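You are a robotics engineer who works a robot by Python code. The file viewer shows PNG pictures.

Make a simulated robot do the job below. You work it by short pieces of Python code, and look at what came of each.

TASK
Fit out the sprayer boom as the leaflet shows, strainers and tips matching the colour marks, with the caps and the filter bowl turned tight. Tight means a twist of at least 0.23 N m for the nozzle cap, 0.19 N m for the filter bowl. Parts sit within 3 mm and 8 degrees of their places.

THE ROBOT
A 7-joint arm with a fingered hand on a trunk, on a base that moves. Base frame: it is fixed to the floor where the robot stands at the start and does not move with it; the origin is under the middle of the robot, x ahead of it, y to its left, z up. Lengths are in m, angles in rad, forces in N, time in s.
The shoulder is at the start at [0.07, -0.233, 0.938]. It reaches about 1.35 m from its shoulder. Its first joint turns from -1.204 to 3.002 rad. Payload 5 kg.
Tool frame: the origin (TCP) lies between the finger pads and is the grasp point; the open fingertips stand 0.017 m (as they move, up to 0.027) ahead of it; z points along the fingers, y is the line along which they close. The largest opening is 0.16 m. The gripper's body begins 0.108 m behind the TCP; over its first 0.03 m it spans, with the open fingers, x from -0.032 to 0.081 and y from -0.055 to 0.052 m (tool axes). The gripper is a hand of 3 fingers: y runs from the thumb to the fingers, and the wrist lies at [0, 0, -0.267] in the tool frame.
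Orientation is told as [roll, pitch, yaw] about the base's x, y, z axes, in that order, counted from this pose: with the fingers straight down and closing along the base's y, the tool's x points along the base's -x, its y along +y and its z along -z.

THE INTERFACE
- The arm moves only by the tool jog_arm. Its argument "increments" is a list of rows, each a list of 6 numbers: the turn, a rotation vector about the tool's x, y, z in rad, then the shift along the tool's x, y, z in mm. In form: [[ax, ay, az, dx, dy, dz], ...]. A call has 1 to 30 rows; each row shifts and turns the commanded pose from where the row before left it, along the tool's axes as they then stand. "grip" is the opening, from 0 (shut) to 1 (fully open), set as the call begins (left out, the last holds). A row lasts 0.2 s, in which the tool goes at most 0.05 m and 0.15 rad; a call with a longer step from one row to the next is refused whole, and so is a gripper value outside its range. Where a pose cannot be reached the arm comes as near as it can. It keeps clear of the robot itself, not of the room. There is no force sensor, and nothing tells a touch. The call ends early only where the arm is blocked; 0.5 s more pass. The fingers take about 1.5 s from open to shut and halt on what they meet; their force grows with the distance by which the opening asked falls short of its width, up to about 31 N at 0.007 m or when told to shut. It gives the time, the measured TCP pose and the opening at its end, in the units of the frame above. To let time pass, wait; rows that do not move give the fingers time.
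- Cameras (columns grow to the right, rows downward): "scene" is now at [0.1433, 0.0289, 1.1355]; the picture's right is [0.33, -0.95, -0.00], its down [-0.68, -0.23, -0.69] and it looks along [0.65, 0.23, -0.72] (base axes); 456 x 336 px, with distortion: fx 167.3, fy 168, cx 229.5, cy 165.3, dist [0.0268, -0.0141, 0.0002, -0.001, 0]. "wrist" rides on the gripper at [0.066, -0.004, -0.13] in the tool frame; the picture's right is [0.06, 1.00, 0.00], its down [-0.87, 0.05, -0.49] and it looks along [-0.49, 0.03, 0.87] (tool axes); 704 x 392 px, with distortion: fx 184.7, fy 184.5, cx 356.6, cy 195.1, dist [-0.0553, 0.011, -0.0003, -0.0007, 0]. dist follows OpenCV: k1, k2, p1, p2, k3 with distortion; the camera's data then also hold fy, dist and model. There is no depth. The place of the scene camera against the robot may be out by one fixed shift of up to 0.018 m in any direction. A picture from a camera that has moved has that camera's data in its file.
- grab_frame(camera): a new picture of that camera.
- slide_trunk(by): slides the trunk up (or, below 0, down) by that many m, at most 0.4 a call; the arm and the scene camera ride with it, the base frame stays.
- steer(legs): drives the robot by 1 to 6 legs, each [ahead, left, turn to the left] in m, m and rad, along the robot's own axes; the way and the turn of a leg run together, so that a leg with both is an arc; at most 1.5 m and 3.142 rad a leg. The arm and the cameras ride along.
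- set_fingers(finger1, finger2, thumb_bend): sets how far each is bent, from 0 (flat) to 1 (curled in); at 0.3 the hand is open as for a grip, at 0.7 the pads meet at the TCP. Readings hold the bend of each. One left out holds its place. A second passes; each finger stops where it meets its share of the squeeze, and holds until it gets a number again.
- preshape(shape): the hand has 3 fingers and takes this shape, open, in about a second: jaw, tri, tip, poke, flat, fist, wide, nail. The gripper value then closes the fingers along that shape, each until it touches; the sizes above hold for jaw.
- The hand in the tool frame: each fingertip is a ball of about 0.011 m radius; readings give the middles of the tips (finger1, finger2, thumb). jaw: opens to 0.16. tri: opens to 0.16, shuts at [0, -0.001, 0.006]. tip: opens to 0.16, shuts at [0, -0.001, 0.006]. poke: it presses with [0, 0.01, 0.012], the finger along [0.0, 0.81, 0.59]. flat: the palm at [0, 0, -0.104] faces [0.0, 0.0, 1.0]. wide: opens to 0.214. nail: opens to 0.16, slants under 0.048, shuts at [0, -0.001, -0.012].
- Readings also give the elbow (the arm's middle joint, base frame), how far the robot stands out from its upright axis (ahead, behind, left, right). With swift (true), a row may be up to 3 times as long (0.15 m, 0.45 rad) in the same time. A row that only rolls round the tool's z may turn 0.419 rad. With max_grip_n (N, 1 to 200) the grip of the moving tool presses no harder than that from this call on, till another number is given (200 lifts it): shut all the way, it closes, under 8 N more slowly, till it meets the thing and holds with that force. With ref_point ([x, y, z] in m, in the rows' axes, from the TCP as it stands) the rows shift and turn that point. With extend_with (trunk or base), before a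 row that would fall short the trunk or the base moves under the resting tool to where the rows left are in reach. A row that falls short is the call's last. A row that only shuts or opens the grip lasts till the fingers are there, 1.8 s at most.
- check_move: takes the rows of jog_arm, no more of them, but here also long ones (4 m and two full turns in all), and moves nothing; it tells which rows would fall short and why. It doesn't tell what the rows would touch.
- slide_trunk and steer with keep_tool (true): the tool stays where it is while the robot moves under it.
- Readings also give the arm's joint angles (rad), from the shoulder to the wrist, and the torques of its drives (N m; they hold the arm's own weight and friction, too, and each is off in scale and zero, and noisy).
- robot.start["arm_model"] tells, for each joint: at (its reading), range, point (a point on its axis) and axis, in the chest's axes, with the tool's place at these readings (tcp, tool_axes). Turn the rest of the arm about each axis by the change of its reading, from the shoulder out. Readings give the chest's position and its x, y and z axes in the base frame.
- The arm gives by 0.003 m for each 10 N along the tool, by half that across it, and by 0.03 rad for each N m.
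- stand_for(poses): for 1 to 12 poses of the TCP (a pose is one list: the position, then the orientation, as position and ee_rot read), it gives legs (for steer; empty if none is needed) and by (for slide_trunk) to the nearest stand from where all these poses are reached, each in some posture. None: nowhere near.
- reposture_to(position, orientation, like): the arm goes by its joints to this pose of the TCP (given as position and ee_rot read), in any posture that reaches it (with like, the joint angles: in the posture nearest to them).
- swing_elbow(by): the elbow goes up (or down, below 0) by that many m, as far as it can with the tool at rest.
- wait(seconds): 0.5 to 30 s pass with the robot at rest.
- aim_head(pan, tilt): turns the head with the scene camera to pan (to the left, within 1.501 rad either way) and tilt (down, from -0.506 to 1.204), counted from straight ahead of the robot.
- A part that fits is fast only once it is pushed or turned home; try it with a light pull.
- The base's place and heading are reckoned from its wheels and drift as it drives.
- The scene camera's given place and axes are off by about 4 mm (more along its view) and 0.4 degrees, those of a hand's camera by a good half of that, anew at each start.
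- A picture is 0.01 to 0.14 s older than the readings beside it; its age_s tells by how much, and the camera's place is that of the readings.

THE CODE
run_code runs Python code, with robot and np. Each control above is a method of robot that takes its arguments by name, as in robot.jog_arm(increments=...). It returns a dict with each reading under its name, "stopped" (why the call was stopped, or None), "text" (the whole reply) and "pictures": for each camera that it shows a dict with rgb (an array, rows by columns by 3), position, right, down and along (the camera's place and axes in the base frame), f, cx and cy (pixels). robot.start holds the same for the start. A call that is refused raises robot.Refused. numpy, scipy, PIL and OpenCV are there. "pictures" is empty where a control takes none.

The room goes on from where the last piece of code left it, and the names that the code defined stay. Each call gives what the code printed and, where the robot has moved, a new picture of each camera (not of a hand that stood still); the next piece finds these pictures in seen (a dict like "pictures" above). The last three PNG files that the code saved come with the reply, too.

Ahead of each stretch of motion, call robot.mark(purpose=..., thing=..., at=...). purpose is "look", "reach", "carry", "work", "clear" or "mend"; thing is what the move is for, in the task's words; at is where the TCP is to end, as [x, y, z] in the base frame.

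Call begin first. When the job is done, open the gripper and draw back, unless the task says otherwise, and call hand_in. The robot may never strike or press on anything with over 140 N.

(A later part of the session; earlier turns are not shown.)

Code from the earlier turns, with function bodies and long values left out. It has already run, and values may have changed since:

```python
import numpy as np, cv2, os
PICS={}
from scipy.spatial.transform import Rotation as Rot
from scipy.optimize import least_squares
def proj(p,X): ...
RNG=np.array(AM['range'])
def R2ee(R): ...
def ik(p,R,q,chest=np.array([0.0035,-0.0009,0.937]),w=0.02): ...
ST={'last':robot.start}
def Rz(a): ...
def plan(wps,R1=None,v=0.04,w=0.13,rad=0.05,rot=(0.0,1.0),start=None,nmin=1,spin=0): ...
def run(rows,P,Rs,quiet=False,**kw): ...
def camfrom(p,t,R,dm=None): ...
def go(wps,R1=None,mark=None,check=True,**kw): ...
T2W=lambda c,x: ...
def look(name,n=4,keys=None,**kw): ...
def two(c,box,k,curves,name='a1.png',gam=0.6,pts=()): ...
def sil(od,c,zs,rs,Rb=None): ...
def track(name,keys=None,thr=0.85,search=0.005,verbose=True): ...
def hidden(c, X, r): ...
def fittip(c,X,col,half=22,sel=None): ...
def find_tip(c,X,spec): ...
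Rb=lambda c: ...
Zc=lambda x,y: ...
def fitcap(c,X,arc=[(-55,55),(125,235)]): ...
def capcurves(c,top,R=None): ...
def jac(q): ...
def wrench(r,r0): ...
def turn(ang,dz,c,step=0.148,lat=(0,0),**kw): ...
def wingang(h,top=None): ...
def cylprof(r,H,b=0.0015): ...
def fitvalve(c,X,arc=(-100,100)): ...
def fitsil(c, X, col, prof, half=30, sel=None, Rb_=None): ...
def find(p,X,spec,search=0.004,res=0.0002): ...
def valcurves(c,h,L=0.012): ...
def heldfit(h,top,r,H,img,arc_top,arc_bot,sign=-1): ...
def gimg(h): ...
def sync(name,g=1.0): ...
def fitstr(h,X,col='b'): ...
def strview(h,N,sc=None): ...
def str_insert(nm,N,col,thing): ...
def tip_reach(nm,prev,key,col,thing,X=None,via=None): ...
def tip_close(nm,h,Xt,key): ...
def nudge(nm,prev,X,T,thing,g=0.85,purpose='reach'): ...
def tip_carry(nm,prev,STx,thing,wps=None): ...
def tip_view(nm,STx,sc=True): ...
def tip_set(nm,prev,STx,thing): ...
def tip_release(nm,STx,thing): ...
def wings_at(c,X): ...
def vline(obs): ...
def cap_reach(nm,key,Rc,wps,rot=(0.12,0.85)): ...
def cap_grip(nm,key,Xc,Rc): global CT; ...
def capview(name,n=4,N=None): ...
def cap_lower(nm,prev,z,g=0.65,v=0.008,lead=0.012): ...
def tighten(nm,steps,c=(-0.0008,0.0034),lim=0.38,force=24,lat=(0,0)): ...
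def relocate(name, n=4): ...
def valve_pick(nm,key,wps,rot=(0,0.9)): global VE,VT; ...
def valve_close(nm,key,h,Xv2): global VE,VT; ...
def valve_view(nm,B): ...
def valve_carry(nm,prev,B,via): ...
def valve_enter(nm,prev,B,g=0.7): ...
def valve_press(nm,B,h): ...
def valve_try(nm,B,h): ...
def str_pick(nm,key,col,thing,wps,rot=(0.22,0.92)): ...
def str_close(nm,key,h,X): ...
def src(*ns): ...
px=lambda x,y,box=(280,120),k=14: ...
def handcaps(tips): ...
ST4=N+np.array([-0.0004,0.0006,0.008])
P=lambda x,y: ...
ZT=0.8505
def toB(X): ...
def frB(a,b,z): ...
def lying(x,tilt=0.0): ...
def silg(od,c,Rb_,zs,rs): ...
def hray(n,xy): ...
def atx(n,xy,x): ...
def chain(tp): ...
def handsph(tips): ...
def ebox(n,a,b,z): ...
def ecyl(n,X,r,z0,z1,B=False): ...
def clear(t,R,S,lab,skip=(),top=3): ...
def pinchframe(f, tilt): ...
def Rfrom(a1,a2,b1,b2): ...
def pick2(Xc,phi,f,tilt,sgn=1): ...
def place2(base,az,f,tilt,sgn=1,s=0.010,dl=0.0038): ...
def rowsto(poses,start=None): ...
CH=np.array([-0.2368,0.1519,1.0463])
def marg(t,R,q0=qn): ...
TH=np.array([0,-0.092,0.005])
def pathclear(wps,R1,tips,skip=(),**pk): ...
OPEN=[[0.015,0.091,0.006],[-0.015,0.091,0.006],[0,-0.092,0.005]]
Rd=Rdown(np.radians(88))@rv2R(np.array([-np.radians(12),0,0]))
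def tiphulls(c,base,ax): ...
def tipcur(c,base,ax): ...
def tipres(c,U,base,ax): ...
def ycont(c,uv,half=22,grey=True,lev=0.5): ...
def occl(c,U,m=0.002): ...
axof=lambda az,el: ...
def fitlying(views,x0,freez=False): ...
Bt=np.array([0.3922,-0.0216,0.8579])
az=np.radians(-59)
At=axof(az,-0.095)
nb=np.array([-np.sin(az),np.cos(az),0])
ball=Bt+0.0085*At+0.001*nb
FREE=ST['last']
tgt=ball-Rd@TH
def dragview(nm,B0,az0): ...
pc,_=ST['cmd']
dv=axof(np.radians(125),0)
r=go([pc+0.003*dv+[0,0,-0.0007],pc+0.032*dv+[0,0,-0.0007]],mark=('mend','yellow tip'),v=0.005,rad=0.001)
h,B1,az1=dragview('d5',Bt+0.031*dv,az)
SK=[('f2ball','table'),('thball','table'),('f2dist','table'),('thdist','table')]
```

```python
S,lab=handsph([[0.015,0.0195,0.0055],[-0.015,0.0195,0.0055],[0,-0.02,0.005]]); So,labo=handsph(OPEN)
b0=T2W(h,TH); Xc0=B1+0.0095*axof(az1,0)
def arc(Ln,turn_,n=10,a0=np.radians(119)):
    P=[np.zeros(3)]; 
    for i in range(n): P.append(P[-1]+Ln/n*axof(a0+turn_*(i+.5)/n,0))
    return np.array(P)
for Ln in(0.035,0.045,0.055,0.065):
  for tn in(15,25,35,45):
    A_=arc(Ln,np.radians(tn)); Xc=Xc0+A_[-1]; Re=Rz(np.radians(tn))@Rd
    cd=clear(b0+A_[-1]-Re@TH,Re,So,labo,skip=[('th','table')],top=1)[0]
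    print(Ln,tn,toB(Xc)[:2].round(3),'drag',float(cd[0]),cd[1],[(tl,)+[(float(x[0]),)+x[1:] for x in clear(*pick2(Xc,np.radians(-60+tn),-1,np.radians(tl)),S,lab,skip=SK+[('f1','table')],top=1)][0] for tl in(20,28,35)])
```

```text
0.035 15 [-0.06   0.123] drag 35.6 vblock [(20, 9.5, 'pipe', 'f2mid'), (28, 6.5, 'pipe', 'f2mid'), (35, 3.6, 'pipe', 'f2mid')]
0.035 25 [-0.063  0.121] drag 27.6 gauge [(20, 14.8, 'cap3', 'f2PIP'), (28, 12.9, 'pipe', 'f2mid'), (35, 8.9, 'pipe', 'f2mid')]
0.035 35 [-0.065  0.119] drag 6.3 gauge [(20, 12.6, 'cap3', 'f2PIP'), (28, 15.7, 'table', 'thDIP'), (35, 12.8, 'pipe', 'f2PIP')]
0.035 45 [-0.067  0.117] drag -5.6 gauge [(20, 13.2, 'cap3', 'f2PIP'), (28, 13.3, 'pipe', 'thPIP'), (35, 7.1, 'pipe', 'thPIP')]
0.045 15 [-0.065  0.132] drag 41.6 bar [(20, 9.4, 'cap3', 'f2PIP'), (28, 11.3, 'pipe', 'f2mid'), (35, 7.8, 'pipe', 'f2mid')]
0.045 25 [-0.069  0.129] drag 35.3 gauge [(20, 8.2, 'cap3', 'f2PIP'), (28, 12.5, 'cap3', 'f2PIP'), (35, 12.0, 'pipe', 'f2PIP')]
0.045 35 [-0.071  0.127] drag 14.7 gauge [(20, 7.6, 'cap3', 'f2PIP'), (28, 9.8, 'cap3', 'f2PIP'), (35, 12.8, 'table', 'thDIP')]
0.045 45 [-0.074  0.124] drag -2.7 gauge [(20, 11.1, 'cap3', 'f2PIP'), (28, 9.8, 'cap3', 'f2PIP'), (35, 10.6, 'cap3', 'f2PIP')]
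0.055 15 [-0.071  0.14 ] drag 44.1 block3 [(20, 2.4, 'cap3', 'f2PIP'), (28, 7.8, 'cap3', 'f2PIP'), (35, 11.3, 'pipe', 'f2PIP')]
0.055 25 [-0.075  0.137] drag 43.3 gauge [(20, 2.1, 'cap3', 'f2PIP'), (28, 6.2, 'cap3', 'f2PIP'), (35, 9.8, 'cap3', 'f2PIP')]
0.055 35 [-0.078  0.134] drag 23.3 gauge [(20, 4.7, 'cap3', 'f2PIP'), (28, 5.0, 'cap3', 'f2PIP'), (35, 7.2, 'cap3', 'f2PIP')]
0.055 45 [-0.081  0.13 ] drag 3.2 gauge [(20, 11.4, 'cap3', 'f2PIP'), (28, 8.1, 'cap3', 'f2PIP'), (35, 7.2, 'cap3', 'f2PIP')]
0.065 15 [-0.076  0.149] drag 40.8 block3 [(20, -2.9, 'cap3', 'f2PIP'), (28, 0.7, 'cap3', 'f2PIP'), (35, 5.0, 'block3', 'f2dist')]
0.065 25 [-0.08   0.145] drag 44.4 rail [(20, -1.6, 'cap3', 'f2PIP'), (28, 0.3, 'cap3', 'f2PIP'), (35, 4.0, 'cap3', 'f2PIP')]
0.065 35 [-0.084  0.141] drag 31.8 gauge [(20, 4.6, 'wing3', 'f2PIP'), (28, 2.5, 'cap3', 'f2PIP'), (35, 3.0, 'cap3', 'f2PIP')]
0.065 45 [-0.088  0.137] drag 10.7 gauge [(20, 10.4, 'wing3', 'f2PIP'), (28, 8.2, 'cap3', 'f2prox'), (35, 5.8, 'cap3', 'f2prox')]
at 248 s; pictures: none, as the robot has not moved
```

```python
def dragarc(Ln,tn,a0,dz=0.0):
    p0,Ra=ST['cmd']; b=p0+Ra@TH; n=max(4,int(Ln/0.004)); A_=arc(Ln,tn,n,a0)
    Rs=[Rz(tn*i/n)@Ra for i in range(n+1)]; P=np.array([b+A_[i]+[0,0,dz*i/n]-Rs[i]@TH for i in range(n+1)])
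    rows=[list(map(float,np.r_[Rot.from_matrix(Rs[i].T@Rs[i+1]).as_rotvec(),Rs[i].T@(P[i+1]-P[i])*1000])) for i in range(n)]
    ck=robot.check_move(increments=rows)
    if 'every row is in reach' not in ck['text']: print(ck['text']); raise RuntimeError('reach')
    robot.mark(purpose='mend',thing='yellow tip',at=list(map(float,P[-1]))); r=run(rows,P,Rs); wrench(r,FREE); return A_[-1]
dl=dragarc(0.02,np.radians(14),np.radians(115))
h,B2,az2=dragview('d6',B1+dl,az1+np.radians(12))
```

```text
t 249.7 pos [ 0.282  -0.0028  0.8964] rot [0.186, -0.006, 1.779] w 0.1596 | meas-cmd mm [0.5 0.9 1.3] mrad [ 11. -22.  -1.] stopped None
   q [2.44, 0.581, -2.169, 2.264, -1.114, 0.681, -0.218] tau [28.34, -7.76, 8.6, -5.52, -0.06, 0.38, -0.5]
   push N [-1.6 -0.5 -7.5] twist(cw) 0.00
  pnp [-0.4 -0.4  0.  -0.   0.   0. ] g4(0.0,-0.0)
d6 est [ 0.2818 -0.0031  0.8968] [ 0.1858 -0.0054  1.7786] est-cmd [0.3 0.6 1.7] [ 10. -22.  -2.]
thumb ball [0.3689 0.0154 0.8748] [-0.0525  0.1139  0.8748]
base [0.367  0.0168 0.8579] [-0.0542  0.1155  0.8579] az -38.8 bleed -0.10 rms 0.97
ball along 2.4 toward boom -0.0
at 250 s; pictures: scene, wrist, a1.png
```

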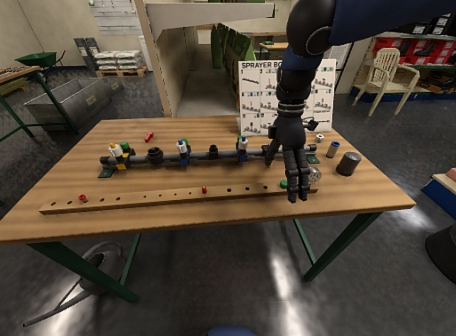

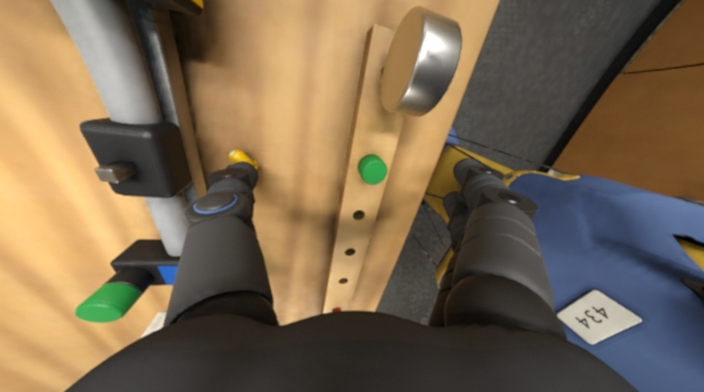

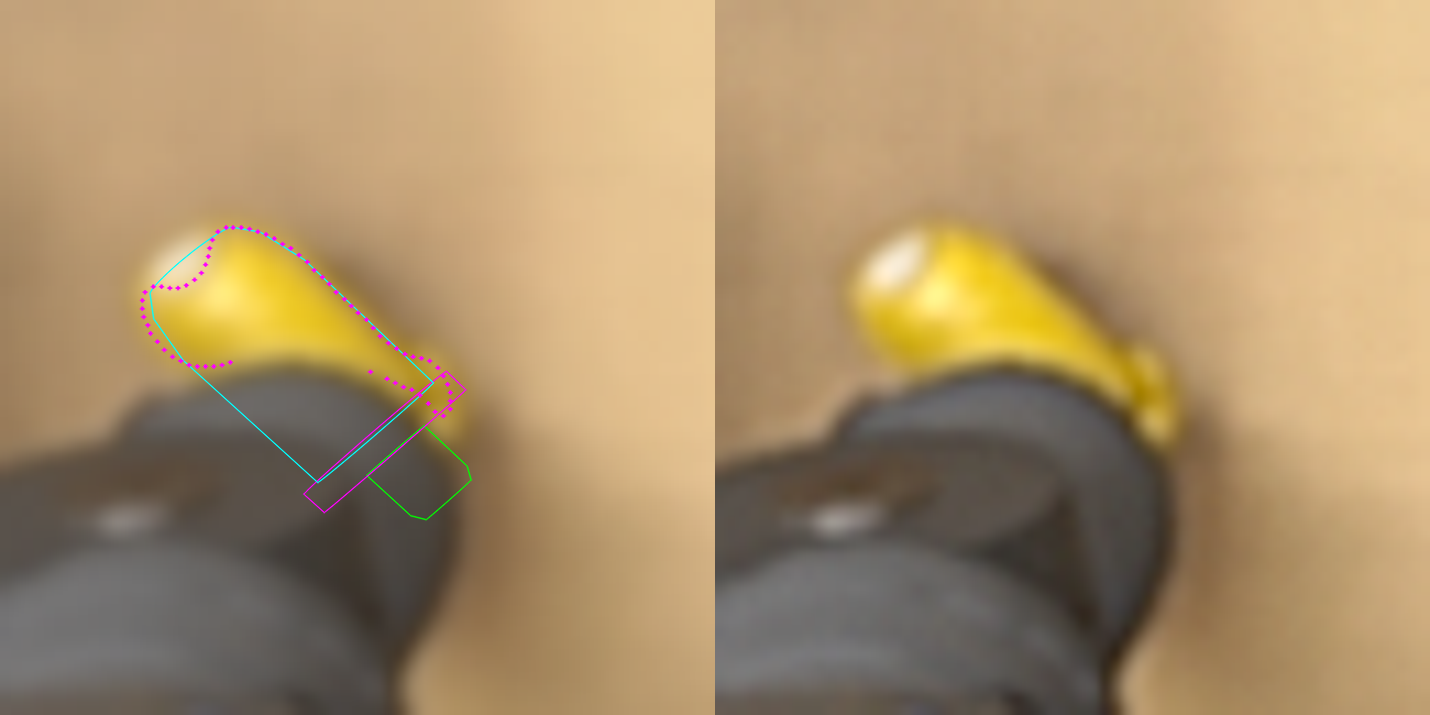

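```python
def fitfree(c,U,x0,el0):
    def bs(x): return np.array([x[0],x[1],ZT+0.0074*np.cos(x[3])]),axof(x[2],x[3])
    f=lambda x:tipres(c,U,*bs(x))
    so=least_squares(f,np.r_[x0,el0],x_scale=[.001,.001,.05,.05],jac=lambda x:np.stack([(f(x+d)-f(x-d))/(2*d.sum()) for d in np.diag([2e-4,2e-4,0.01,0.01])],1),loss='soft_l1',f_scale=0.3)
    b,a_=bs(so.x); print(b,toB(b),np.degrees(so.x[2:]),np.std(so.fun)); return b,a_
U=ycont(h,proj(h,B2+0.015*axof(az2,0))[0],22,lev=0.35); U=U[~occl(h,U,0.0022)]; hull=cv2.convexHull(U.astype(np.float32)); U=U[[cv2.pointPolygonTest(hull,(float(a),float(b)),True)<1.2 for a,b in U]]
for el in(0.1,0.4): b,a_=fitfree(h,U,[B2[0],B2[1],np.radians(-48)],el)
u=proj(h,b)[0]; two(h,(u[0]-35,u[1]-40,u[0]+30,u[1]+25),11,tipcur(h,b,a_),pts=[U],gam=0.7)
for a,b_,ph in((-0.049,0.108,-48),(-0.056,0.103,-42),(-0.062,0.099,-37),(-0.066,0.096,-33),(-0.060,0.12,-45),(-0.066,0.115,-38)):
    print(a,b_,ph,[(tl,)+[(float(x[0]),)+x[1:] for x in clear(*pick2(frB(a,b_,0),np.radians(ph),-1,np.radians(tl)),S,lab,skip=SK+[('f1','table')],top=1)][0] for tl in(15,22,28,35)])
```

```text
[0.3671 0.0166 0.8579] [-0.0541  0.1152  0.8579] [-40.5461   1.3425] 0.41355253571499995
[0.3693 0.0162 0.8571] [-0.052   0.1147  0.8571] [-58.9473  27.2837] 0.5519120529760364
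-0.049 0.108 -48 [(15, -1.0, 'pipe', 'f2DIP'), (22, -3.1, 'pipe', 'f2mid'), (28, -5.1, 'pipe', 'f2mid'), (35, -7.9, 'str4', 'palm')]
-0.056 0.103 -42 [(15, 8.0, 'vblock', 'f2DIP'), (22, 3.2, 'vblock', 'f2mid'), (28, -1.4, 'vblock', 'f2mid'), (35, -7.1, 'str4', 'palm')]
-0.062 0.099 -37 [(15, 13.8, 'vblock', 'f2mid'), (22, 8.5, 'vblock', 'f2mid'), (28, 0.5, 'str4', 'palm'), (35, -6.0, 'str4', 'palm')]
-0.066 0.096 -33 [(15, 17.8, 'vblock', 'f2PIP'), (22, 10.1, 'str4', 'palm'), (28, 0.9, 'str4', 'palm'), (35, -6.2, 'str4', 'thprox')]
-0.06 0.12 -45 [(15, 10.5, 'bar', 'f2DIP'), (22, 8.5, 'pipe', 'f2mid'), (28, 6.2, 'pipe', 'f2mid'), (35, 2.3, 'tube4', 'palm')]
-0.066 0.115 -38 [(15, 19.0, 'bar', 'f2DIP'), (22, 17.3, 'bar', 'f2DIP'), (28, 12.9, 'str4', 'palm'), (35, 3.8, 'tube4', 'palm')]
at 250 s; pictures: a1.png
```

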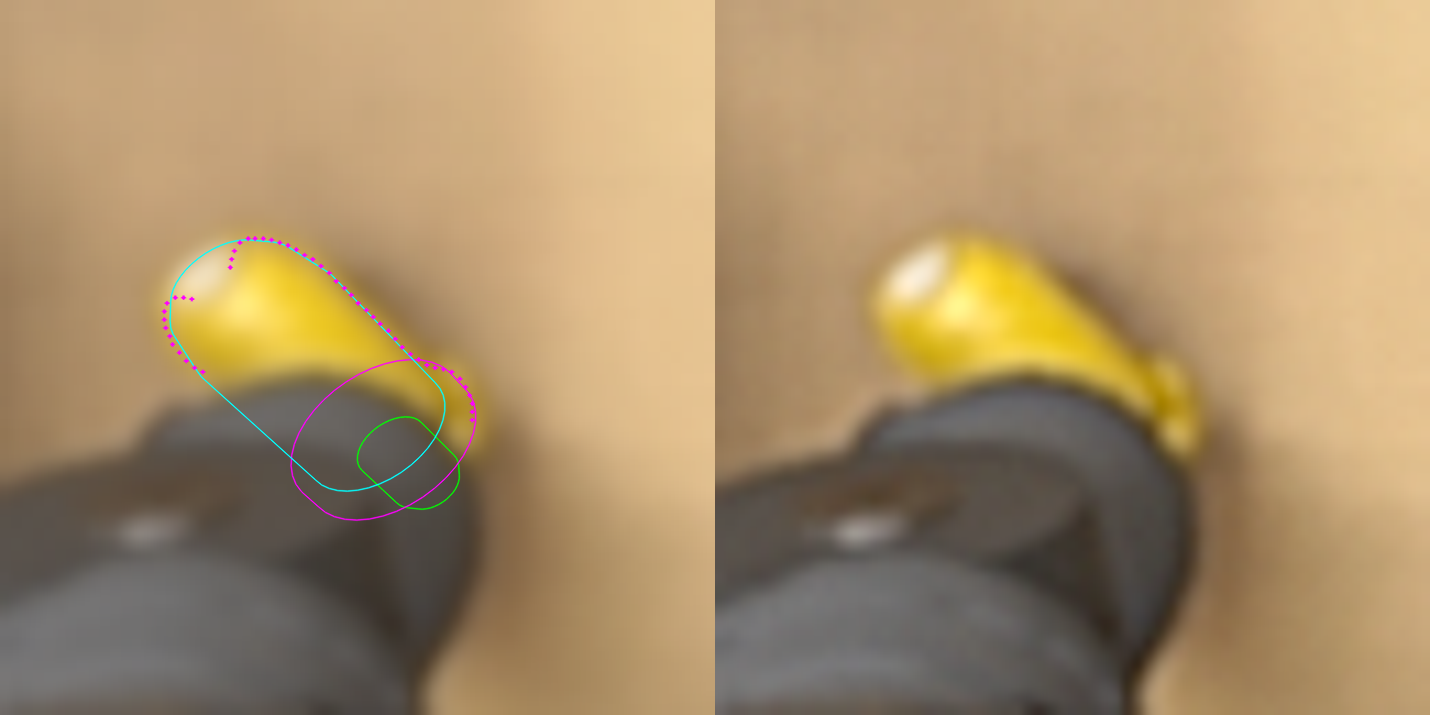

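```python
pc,_=ST['cmd']; dv=axof(np.radians(-48),0)
r=go([pc+0.0015*dv+[0,0,0.003],pc+0.004*dv+[0,0,0.016]],mark=('mend','yellow tip'),v=0.005,rad=0.002); FREE=r
h,B2,az2=dragview('d7',B2,np.radians(-48))
```

```text
t 251.2 pos [ 0.2848 -0.0073  0.9112] rot [0.209, -0.001, 1.779] w 0.1588 | meas-cmd mm [ 0.6 -0.6  0.1] mrad [ 1. -0. -1.] stopped None
   q [2.463, 0.574, -2.18, 2.243, -1.127, 0.726, -0.246] tau [31.49, -7.77, 10.41, -7.71, -0.35, 0.23, -0.44]
  pnp [-0.5  0.4  0.3  0.   0.1 -0. ] g4(0.0,0.1)
d7 est [ 0.2833 -0.0069  0.9115] [ 0.2087 -0.0011  1.7783] est-cmd [-0.9 -0.2  0.3] [ 1. -0. -2.]
thumb ball [0.3699 0.0114 0.8874] [-0.0518  0.1098  0.8874]
base [0.3691 0.0133 0.8579] [-0.0524  0.1118  0.8579] az -59.7 bleed -0.00 rms 0.55
ball along 2.0 toward boom -0.2
at 251 s; pictures: scene, wrist, a1.png
```

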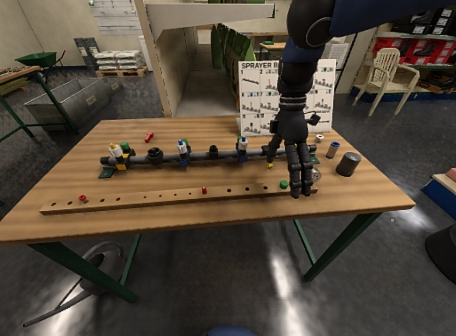

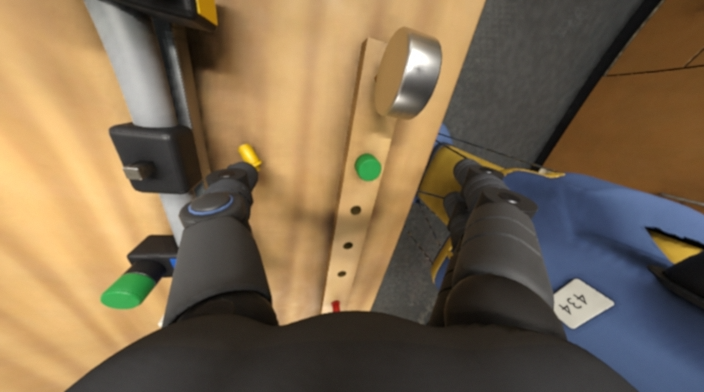

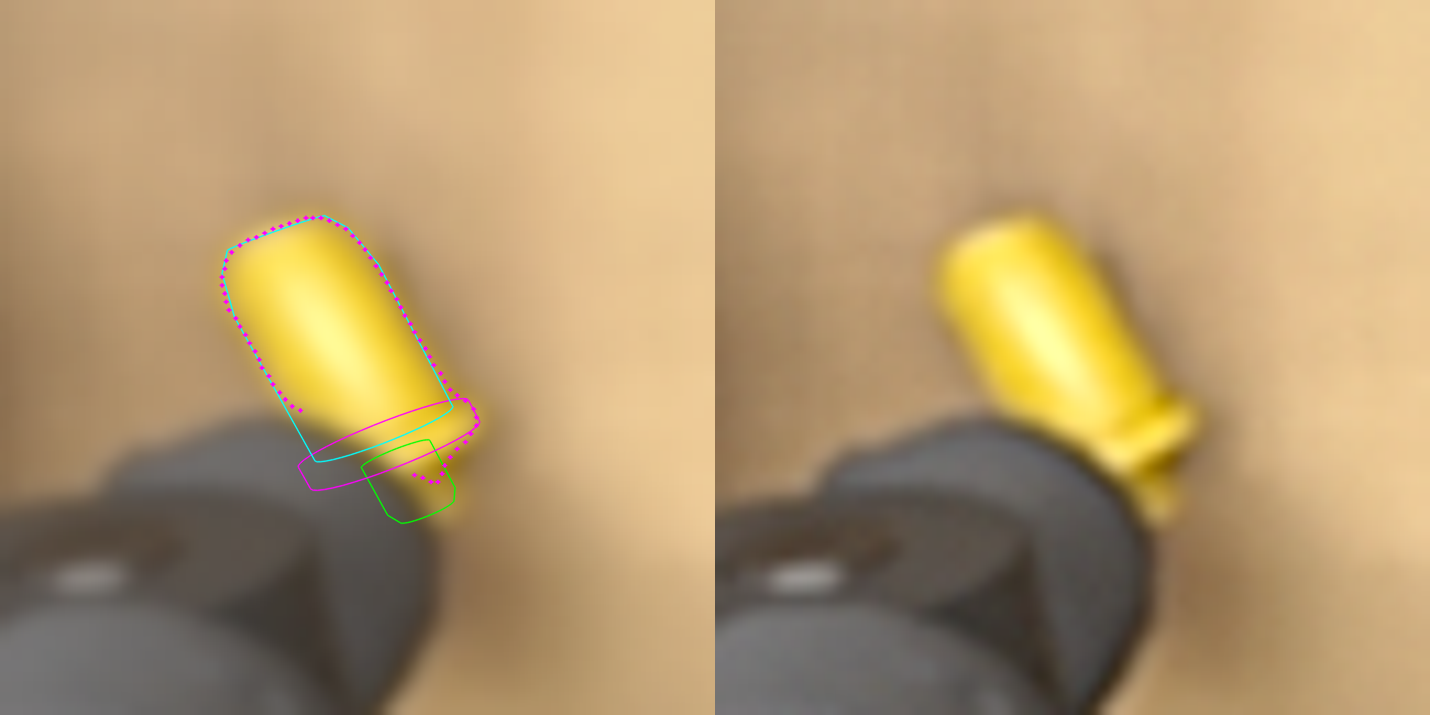

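```python
h=sync('d7',0.7); p0,Ra=ST['cmd']
ax0=axof(az2,0); nb=np.array([-ax0[1],ax0[0],0]); c0=B2+0.013*ax0; ZA=0.8567; RS=0.0168; ITF=0.0014
zb=lambda e:ZA+np.sqrt(RS**2-e**2)-ITF
e0=0.008; W=[np.r_[(c0+e0*nb)[:2],zb(e0)+0.008],np.r_[(c0+e0*nb)[:2],zb(e0)]]
for e in(0.006,0.004,0.002,0.0005):
    W.append(np.r_[(c0-(e0-e)*nb+e*nb)[:2],zb(e)])
r=go([w-Ra@TH for w in W],mark=('mend','yellow tip'),v=0.004,rad=0.0015); wrench(r,FREE)
h,B3,az3=dragview('d8',B2-0.008*nb,az2+0.1)
```

```text
t 254.0 pos [ 0.283  -0.0208  0.8966] rot [0.203, -0.002, 1.778] w 0.1597 | meas-cmd mm [ 0.4 -0.9  0.5] mrad [ 2. -6. -1.] stopped None
   q [2.445, 0.597, -2.194, 2.258, -1.133, 0.689, -0.257] tau [31.38, -8.13, 9.61, -7.0, -0.35, 0.38, -0.48]
   push N [-0.7 -0.2 -1.5] twist(cw) -0.04
  pnp [-0.2  0.7  0.3  0.   0.  -0. ] g4(0.0,0.1)
d8 est [ 0.2831 -0.0195  0.8966] [ 0.2037 -0.0014  1.7776] est-cmd [0.6 0.3 0.5] [ 2. -5. -1.]
thumb ball [ 0.3699 -0.0013  0.8729] [-0.0529  0.0972  0.8729]
base [0.3634 0.0098 0.8579] [-0.0584  0.1088  0.8579] az -58.3 bleed 0.37 rms 0.36
ball along 12.9 toward boom -0.3
at 254 s; pictures: scene, wrist, a1.png
```

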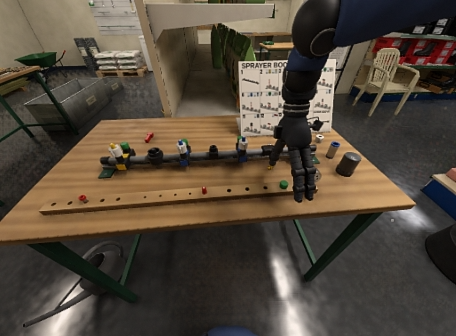

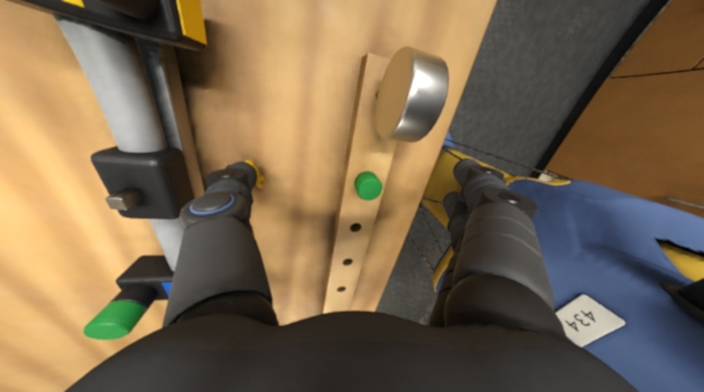

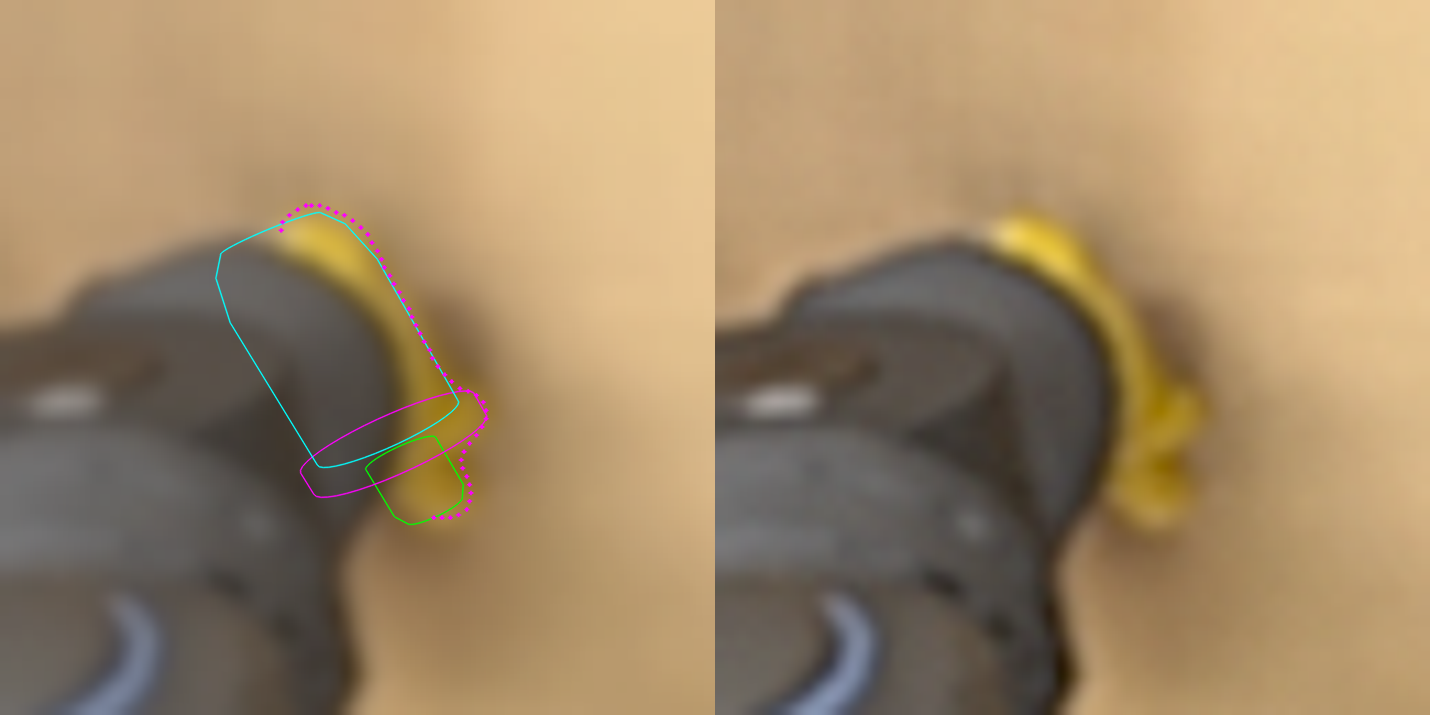

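```python
p0,Ra=ST['cmd']; ax0=axof(np.radians(-57),0); nb=np.array([-ax0[1],ax0[0],0]); p1=p0-0.024*ax0+[0,0,-0.0003]
W=[p0-0.002*ax0+[0,0,-0.0003],p1]
for e in(0.002,0.004,0.006,0.008): W.append(p1-2*e*nb+[0,0,zb(e)-zb(0)])
W.append(W[-1]+[0,0,0.004]-0.0005*nb); W.append(W[-1]+[0,0,0.014]-0.004*ax0+0.004*nb)
r=go(W,mark=('mend','yellow tip'),v=0.004,rad=0.0015); FREE=r
h,B4,az4=dragview('d9',B3-0.023*ax0-0.008*nb,az3+0.08)
```

```text
t 257.7 pos [ 0.2581 -0.0028  0.9115] rot [0.208, 0.0, 1.781] w 0.1597 | meas-cmd mm [ 1.3  0.4 -0.2] mrad [-1. -1.  2.] stopped None
   q [2.473, 0.588, -2.155, 2.299, -1.114, 0.728, -0.188] tau [30.03, -7.43, 10.01, -8.09, -0.42, 0.26, -0.45]
  pnp [-0.3 -0.2 -1.3 -0.2  0.4  0.1] g4(-0.0,-0.0) val3(0.0,-0.0)
d9 est [ 0.2574 -0.0033  0.911 ] [ 0.2086 -0.0004  1.7796] est-cmd [ 0.5 -0.1 -0.8] [-0. -0.  1.]
thumb ball [0.344  0.015  0.8869] [-0.0773  0.1157  0.8869]
base [0.3397 0.0224 0.8579] [-0.0809  0.1234  0.8579] az -50.4 bleed -0.63 rms 1.46
ball along 8.4 toward boom -1.4
at 258 s; pictures: scene, wrist, a1.png
```

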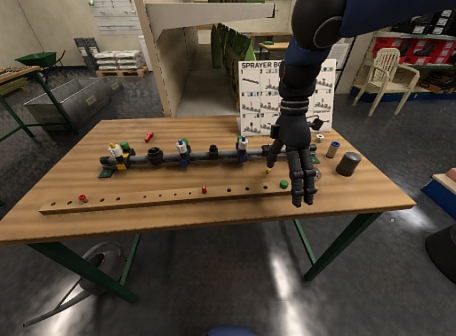

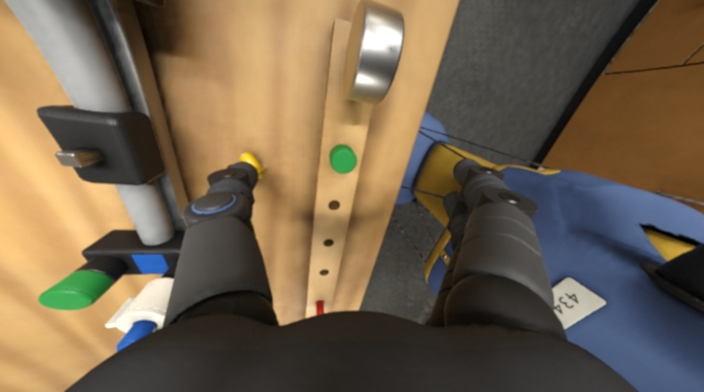

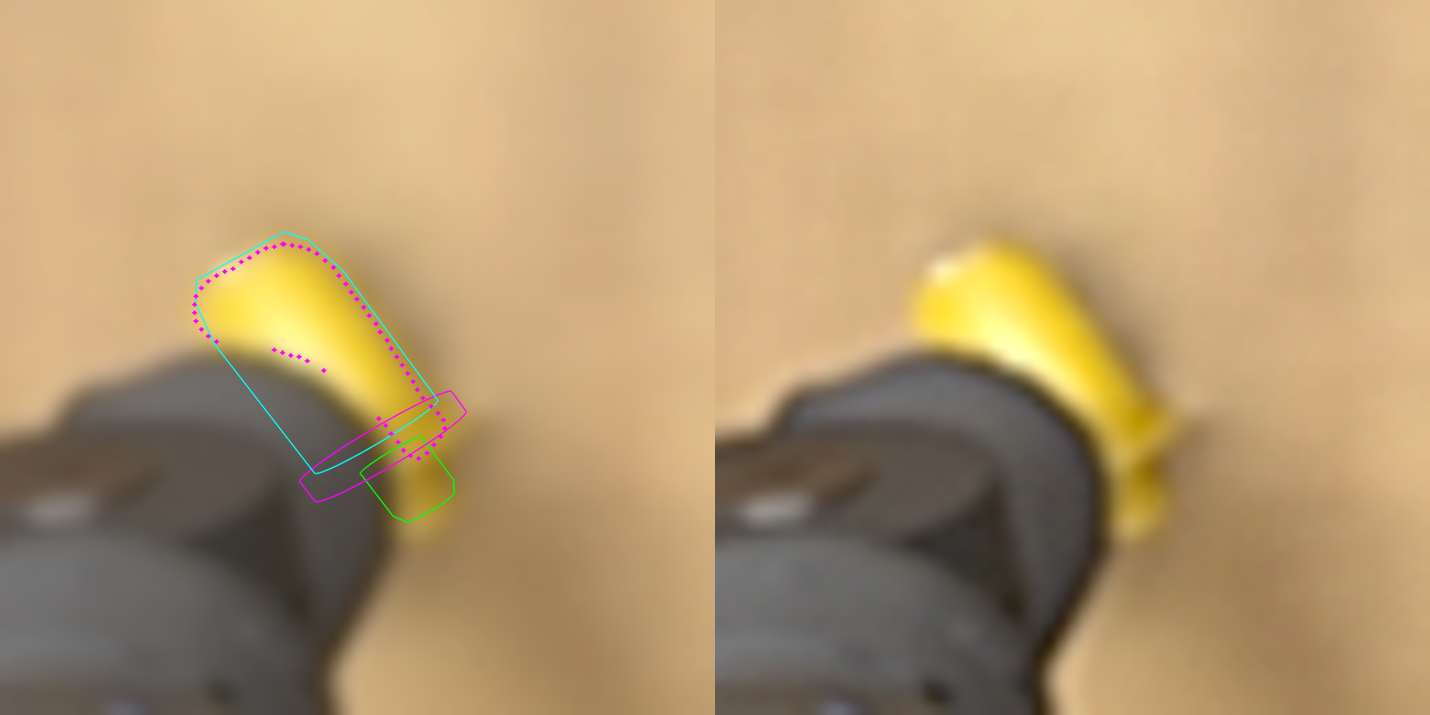

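```python
B4=np.array([0.3395,0.0232,0.8579]); az4=np.radians(-52); Xc=B4+0.0105*axof(az4,0)
for f in(-1,1): print(f,[(tl,)+[(float(x[0]),)+x[1:] for x in clear(*pick2(Xc,az4,f,np.radians(tl)),S,lab,skip=SK+[('f1','table')],top=1)][0] for tl in(15,22,28,32,35)])
qn=np.array(ST['last']['joint angles'])
for tl in(28,):
  tp,Rp=pick2(Xc,az4,-1,np.radians(tl)); print('pick',tp,np.degrees(R2ee(Rp)))
  for az in(-70,-52,-35):
    t2,R2=place2(ST4,np.radians(az),-1,np.radians(tl))
    p0,Ra=ST['cmd']
    ck=robot.check_move(increments=rowsto([(p0+[0,0,0.08],Ra),(tp+[0,0,0.1],Rp),(tp,Rp),(tp+[0,0,0.13],Rp),(t2+[0,0,0.03],R2),(t2,R2)])); print(az,t2,np.degrees(R2ee(R2)),ck['text'][:600])
    for d in([0,0,0],[0,0,-0.15],[0,0,-0.3],[-0.1,0,0],[-0.1,0,-0.15],[0,-0.1,0],[-0.05,-0.12,0]):
        o=[]
        for t_,R_ in((tp,Rp),(t2,R2)):
            q,e=ik(t_,R_,qn,CH+d); o.append(round(float(np.minimum(q-RNG[:,0],RNG[:,1]-q).min()),2) if e<0.01 else -round(float(e),2))
        print('   ',d,o,np.round(q,2))
```

```text
-1 [(15, 20.5, 'table', 'thDIP'), (22, 14.7, 'vblock', 'f2PIP'), (28, 9.6, 'vblock', 'f2PIP'), (32, 6.3, 'vblock', 'f2PIP'), (35, 1.5, 'tube4', 'palm')]
1 [(15, -7.8, 'vblock', 'thmid'), (22, -12.1, 'vblock', 'thmid'), (28, -14.4, 'vblock', 'thPIP'), (32, -18.0, 'vblock', 'thPIP'), (35, -20.9, 'vblock', 'thPIP')]
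pick [0.341  0.0152 0.8686] [ 15.0875  23.8694 -18.3277]
-70 [ 0.3962 -0.0858  0.9549] [-43.6384 -49.5562 -18.5934] every row is in reach
fingertips at the last pose, as now bent (base frame): [[0.455, -0.041, 0.9], [0.473, -0.047, 0.922], [0.332, -0.138, 0.993]]
    [0, 0, 0] [0.37, 0.04] [ 2.57 -0.17 -2.53  2.22 -1.36  0.32  2.38]
    [0, 0, -0.15] [0.33, 0.04] [ 2.81 -0.13 -2.52  2.15 -1.39  0.44  2.07]
    [0, 0, -0.3] [0.28, -0.07] [ 2.97 -0.11 -2.56  1.97 -1.47  0.53  1.73]
    [-0.1, 0, 0] [0.37, 0.0] [ 2.44 -0.12 -2.57  1.98 -1.45  0.24  2.18]
    [-0.1, 0, -0.15] [0.33, 0.0] [ 2.66 -0.1  -2.57  1.91 -1.47  0.35  1.93]
    [0, -0.1, 0] [0.43, 0.08] [ 2.57 -0.3  -2.43  2.1  -1.38  0.47  2.36]
    [-0.05, -0.12, 0] [0.45, 0.06] [ 2.52 -0.33 -2.48  1.97 -1.4   0.46  2.27]
-52 [ 0.3936 -0.0886  0.9549] [-43.6384 -49.5562  -0.5934] every row is in reach
fingertips at the last pose, as now bent (base frame): [[0.436, -0.028, 0.9], [0.455, -0.028, 0.922], [0.348, -0.158, 0.993]]
    [0, 0, 0] [0.37, 0.09] [ 2.61 -0.1  -2.48  2.4  -1.33  0.03  2.35]
    [0, 0, -0.15] [0.33, 0.11] [ 2.86  0.03 -2.42  2.32 -1.35  0.19  2.01]
    [0, 0, -0.3] [0.28, -0.2] [ 2.97  0.13 -2.38  2.12 -1.47  0.28  1.67]
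    [-0.1, 0, 0] [0.37, 0.01] [ 2.52 -0.05 -2.55  2.18 -1.34 -0.04  2.15]
    [-0.1, 0, -0.15] [0.33, 0.06] [ 2.74  0.03 -2.5   2.11 -1.35  0.11  1.88]
    [0, -0.1, 0] [0.43, 0.12] [ 2.61 -0.23 -2.36  2.29 -1.34  0.19  2.36]
    [-0.05, -0.12, 0] [0.45, 0.11] [ 2.56 -0.24 -2.4   2.16 -1.35  0.17  2.26]
-35 [ 0.3921 -0.0918  0.9549] [-43.6384 -49.5562  16.4066] would fall short: row 5, 6 (row 5: joint 4, 5 at its end (1 is at the shoulder); short by 0.007 m and 0.105 rad; the last pose is in reach with the trunk moved by -0.1 m; with extend_with the robot looks for a place from which the rows are in reach)
fingertips at the last pose, as now bent (base frame): [[0.415, -0.022, 0.9], [0.433, -0.016, 0.922], [0.369, -0.172, 0.993]]
    [0, 0, 0] [0.37, -0.14] [ 2.69 -0.09 -2.57  2.51 -1.15 -0.24  2.21]
    [0, 0, -0.15] [0.33, 0.05] [ 2.87  0.23 -2.35  2.46 -1.34 -0.05  1.87]
    [0, 0, -0.3] [0.28, -0.11] [ 2.97  0.38 -2.23  2.26 -1.47  0.09  1.52]
    [-0.1, 0, 0] [0.37, 0.05] [ 2.54  0.1  -2.52  2.33 -1.31 -0.34  2.01]
    [-0.1, 0, -0.15] [0.33, 0.14] [ 2.75  0.24 -2.41  2.26 -1.33 -0.15  1.72]
    [0, -0.1, 0] [0.43, 0.06] [ 2.63 -0.15 -2.33  2.46 -1.31 -0.1   2.31]
    [-0.05, -0.12, 0] [0.45, 0.15] [ 2.58 -0.14 -2.36  2.33 -1.31 -0.12  2.2 ]
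at 258 s; pictures: scene, wrist
```

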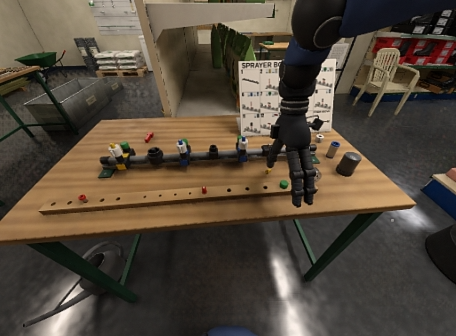

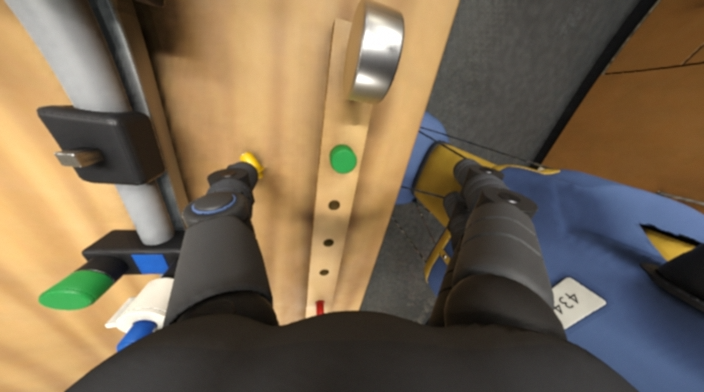

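```python
TL=np.radians(27); AZP=np.radians(-56)
tp,Rp=pick2(Xc,az4,-1,TL); t2,R2=place2(ST4,AZP,-1,TL,s=0.0105,dl=0.0035)
for yi in(0.035,0.042,0.05):
    S1,lab=handsph([[0.015,yi,0.0055],[-0.015,0.0195,0.0055],[0,-0.02,0.005]]); S2,_=handsph([[0.015,yi,0.0055],[-0.015,0.013,0.0055],[0,-0.0125,0.005]])
    print(yi,'pick',[min(clear(tp+[0,0,z],Rp,S1,lab,skip=SK,top=1)) for z in(0,0.02,0.04,0.06)],'\n   place',[clear(t2+[0,0,z],R2,S2,lab,skip=[('f2ball','str4'),('thball','str4'),('f2dist','str4'),('thdist','str4')],top=2) for z in(0,0.02)])
    # is the stub seen past the idle finger?
    cam=camfrom(PICS['d9'],t2+[0,0,0.008],R2); cam['r']={'fingertips':[[0.015,yi,0.0055],[-0.015,0.013,0.0055],[0,-0.0125,0.005]]}
    print('   hidden',occl(cam,proj(cam,[ST4+[0,0,z] for z in(0,0.004,0.008,0.014,0.02,0.027)]),0.0), toB(cam['position']))
h=sync('d9',0.6); p0=ST['cmd'][0]
wps=[p0+[0.01,0,0.07],tp+[-0.005,0,0.10],tp+[0,0,0.03]]
for tips in(OPEN,[[0.015,0.022,0.0055],[-0.015,0.022,0.0055],[0,-0.022,0.005]]):
    pathclear(wps,Rp,tips,v=0.03,w=0.145,rad=0.03,rot=(0.15,0.75))
```

```text
0.035 pick [(np.float64(10.4), 'vblock', 'f2PIP'), (np.float64(19.9), 'vblock', 'f2DIP'), (np.float64(26.0), 'vblock', 'f2DIP'), (np.float64(27.7), 'cap3', 'f1DIP')] 
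   place [[(np.float64(7.6), 'tube4', 'f1ball'), (np.float64(14.7), 'str4', 'f1ball')], [(np.float64(8.3), 'tube4', 'f1ball'), (np.float64(10.1), 'str4', 'f1ball')]]
   hidden [False False False False False False] [-0.1358  0.1154  0.975 ]
0.042 pick [(np.float64(10.4), 'vblock', 'f2PIP'), (np.float64(19.9), 'vblock', 'f2DIP'), (np.float64(23.6), 'cap3', 'f1DIP'), (np.float64(24.0), 'cap3', 'f1DIP')] 
   place [[(np.float64(8.5), 'tube4', 'f2ball'), (np.float64(16.4), 'pipe', 'f1ball')], [(np.float64(13.1), 'tube4', 'f1ball'), (np.float64(15.5), 'str4', 'f1ball')]]
   hidden [False False False False False False] [-0.1358  0.1154  0.975 ]
0.05 pick [(np.float64(10.4), 'vblock', 'f2PIP'), (np.float64(19.9), 'vblock', 'f2DIP'), (np.float64(19.5), 'cap3', 'f1DIP'), (np.float64(20.3), 'cap3', 'f1DIP')] 
   place [[(np.float64(8.5), 'tube4', 'f2ball'), (np.float64(11.0), 'pipe', 'f1ball')], [(np.float64(19.5), 'tube4', 'f1ball'), (np.float64(22.0), 'str4', 'f1ball')]]
   hidden [False False False False False False] [-0.1358  0.1154  0.975 ]
path rows 27 min clearance [(-15.6, 22, 'cap3', 'f2ball'), (-15.5, 20, 'cap3', 'f2ball')]
path rows 27 min clearance [(7.2, 0, 'g4', 'thball'), (8.4, 0, 'g4', 'thball')]
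at 258 s; pictures: none, as the robot has not moved
```

```python
rows,P,Rs=plan(wps,Rp,v=0.03,w=0.145,rad=0.03,rot=(0.15,0.75)); o=[]
for i in range(len(P)):
    for lag in(0,3):
        y=np.interp(i-lag,[0,8],[0.091,0.022]); S_,_=handsph([[0.015,y,0.0055],[-0.015,y,0.0055],[0,-y,0.005]]); o.append((clear(P[i],Rs[i],S_,lab,top=1)[0],i))
print(sorted(o)[:3])
if min(o)[0][0]>8:
    r=go(wps,Rp,mark=('mend','yellow tip'),grip=0.14,max_grip_n=5,v=0.03,w=0.145,rad=0.03,rot=(0.15,0.75))
    r=robot.set_fingers(finger1=0.535); ST['last']=r; print(r['fingertips'],r['bend'])
    h=look('d10',10); U=ycont(h,proj(h,Xc+[0,0,0])[0],22,lev=0.35); U=U[~occl(h,U,0.002)]
    B5,A5,x5=fitlying([(h,U)],[B4[0],B4[1],az4]); u=proj(h,B5)[0]; two(h,(u[0]-32,u[1]-32,u[0]+32,u[1]+32),11,tipcur(h,B5,A5),pts=[U],gam=0.7)
```

```text
[((np.float64(21.9), 'vblock', 'f2DIP'), 27), ((np.float64(21.9), 'vblock', 'f2DIP'), 27), ((np.float64(23.0), 'vblock', 'f2DIP'), 26)]
t 263.6 pos [0.3406 0.0156 0.8983] rot [0.259, 0.403, -0.317] w 0.0227 | meas-cmd mm [-0.3  0.3 -0.3] mrad [ 6. -1.  5.] stopped None
   q [2.199, 0.815, -2.002, 2.098, -1.063, 0.761, 1.772] tau [35.74, -9.55, 14.12, -6.23, 0.65, 0.51, -0.48]
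[[0.0154, 0.032, 0.0067], [-0.015, 0.0221, 0.0066], [0.0003, -0.0222, 0.0045]] [0.59, 0.64, 0.64]
  pnp [ 0.4  0.9  0.   0.2 -0.1  0. ] g4(0.1,0.0) val2(0.0,-0.0)
d10 est [0.3411 0.0157 0.8984] [ 0.2586  0.4013 -0.3157] est-cmd [ 0.2  0.4 -0.1] [ 5. -2.  6.]
base [0.3398 0.023  0.8579] [-0.0808  0.1239  0.8579] az -51.6 bleed -0.12 rms 0.59
at 265 s; pictures: scene, wrist, a1.png
```

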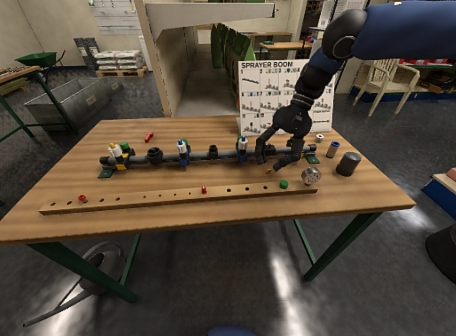

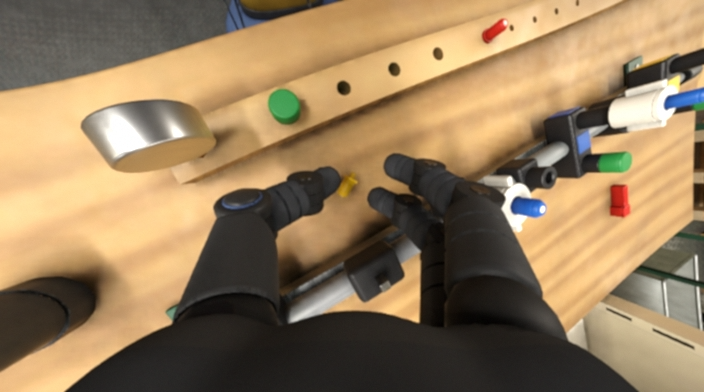

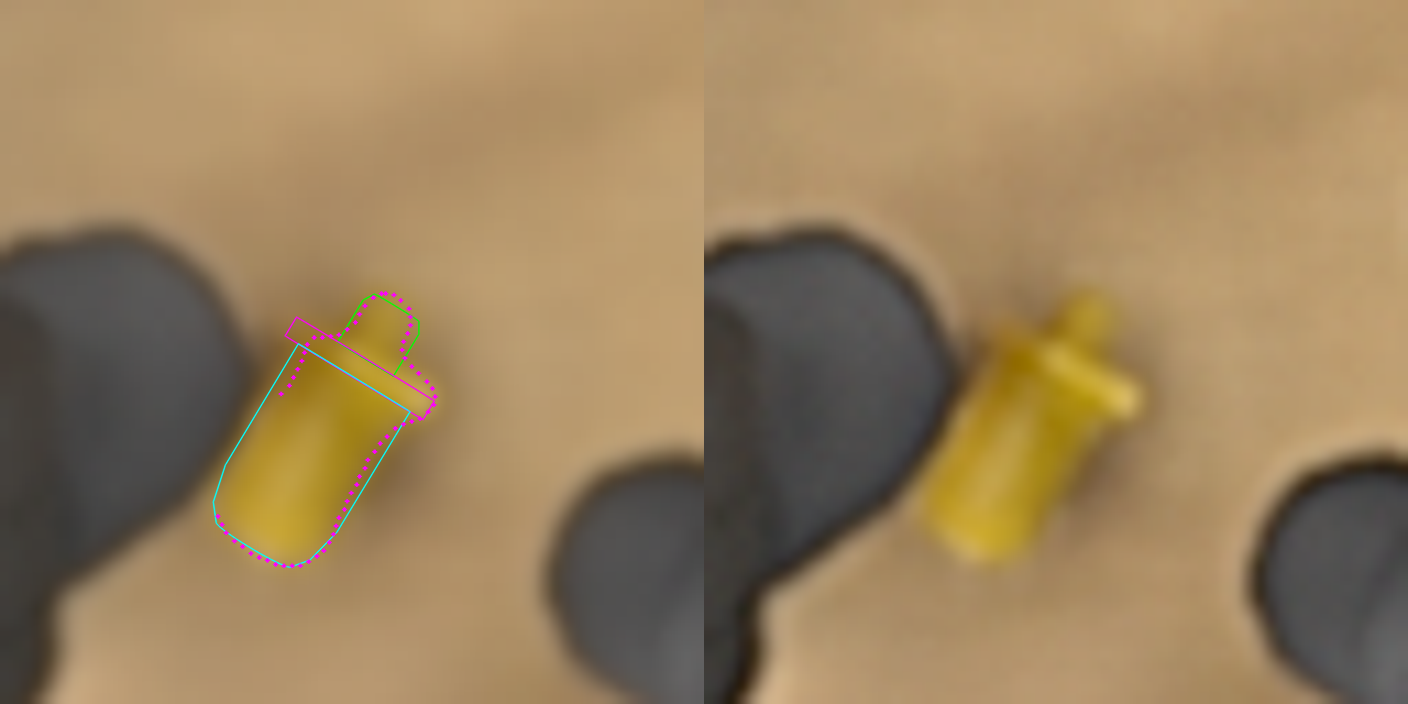

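```python
PT_=np.array([0,-0.0125,0.0042]); PF_=np.array([-0.015,0.013,0.0058]); PP=(PT_+PF_)/2
L_=(PF_-PT_)/np.linalg.norm(PF_-PT_); U0=np.array([0,0,-1.]); U0=U0-L_*(U0@L_); U0/=np.linalg.norm(U0); D0=np.cross(U0,L_); D0*=np.sign(-D0[0])
D_=D0*np.cos(TL)+U0*np.sin(TL); Up_=U0*np.cos(TL)-D0*np.sin(TL)
az5=np.radians(-51.6); Rp=Rfrom(D_,Up_,axof(az5,0),np.array([0,0,1.])); SP=0.0105
ZP=ZT+0.0102; Xp=np.r_[(B5+SP*axof(az5,0))[:2],ZP]
robot.mark(purpose='mend',thing='yellow tip',at=list(map(float,Xp-Rp@PP)))
r=robot.set_fingers(finger2=0.655,thumb_bend=0.66); ST['last']=r; print(r['fingertips'],r['bend'])
h=sync('d10',0.7); tgt=Xp-Rp@PP+[0,0,0.003]
r=go([tgt+[0,0,0.015],tgt],Rp,mark=('mend','yellow tip'),v=0.007,rad=0.005,rot=(0,0.4)); FREE=r; print(r['fingertips'],r['bend'])
def pinchview(nm,B0,az0):
    h=look(nm,10); U=ycont(h,proj(h,B0+0.009*axof(az0,0))[0],22,lev=0.35); U=U[~occl(h,U,0.0015)]
    b,a_,x=fitlying([(h,U)],[B0[0],B0[1],az0]); n_=np.array([-np.sin(x[2]),np.cos(x[2]),0])
    for nm_,p in(('f2',h['r']['fingertips'][1]),('th',h['r']['fingertips'][2]),('pinch',PP)):
        d=T2W(h,p)-b; print('  ',nm_,'along %.1f across %.1f height %.1f'%(d@axof(x[2],0)*1000,d@n_*1000,(T2W(h,p)[2]-ZT)*1000))
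    u=proj(h,b+0.007*a_)[0]; two(h,(u[0]-32,u[1]-32,u[0]+32,u[1]+32),11,tipcur(h,b,a_),pts=[U],gam=0.7); return h,b,x[2]
h,B6,az6=pinchview('d11',B5,az5)
```

```text
[[0.0152, 0.0421, 0.0073], [-0.0155, 0.0213, 0.0069], [-0.0006, -0.0203, 0.0052]] [0.54, 0.65, 0.66]
t 267.7 pos [0.34   0.0141 0.8731] rot [0.289, 0.379, -0.332] w 0.0496 | meas-cmd mm [-0.8 -0.7  2.3] mrad [-5.  5. -4.] stopped None
   q [2.161, 0.848, -1.997, 2.131, -1.031, 0.681, 1.792] tau [31.68, -11.57, 11.44, -5.1, 0.71, -0.88, -0.51]
[[0.0148, 0.0436, 0.0067], [-0.0155, 0.0213, 0.0069], [0.0009, -0.0198, 0.0039]] [0.53, 0.65, 0.66]
  pnp [ 0.2  0.6  0.4  0.5 -0.2  0.3] g4(0.0,0.0) val2(0.0,-0.0)
d11 est [0.3402 0.0148 0.8738] [ 0.2906  0.3795 -0.3312] est-cmd [-0.7  0.   3. ] [-4.  5. -4.]
base [0.3392 0.0234 0.8579] [-0.0814  0.1244  0.8579] az -48.9 bleed -0.19 rms 0.51
   f2 along 8.3 across 21.5 height 17.1
   th along 12.3 across -22.6 height 14.9
   pinch along 10.8 across -0.9 height 16.1
at 268 s; pictures: scene, wrist, a1.png
```

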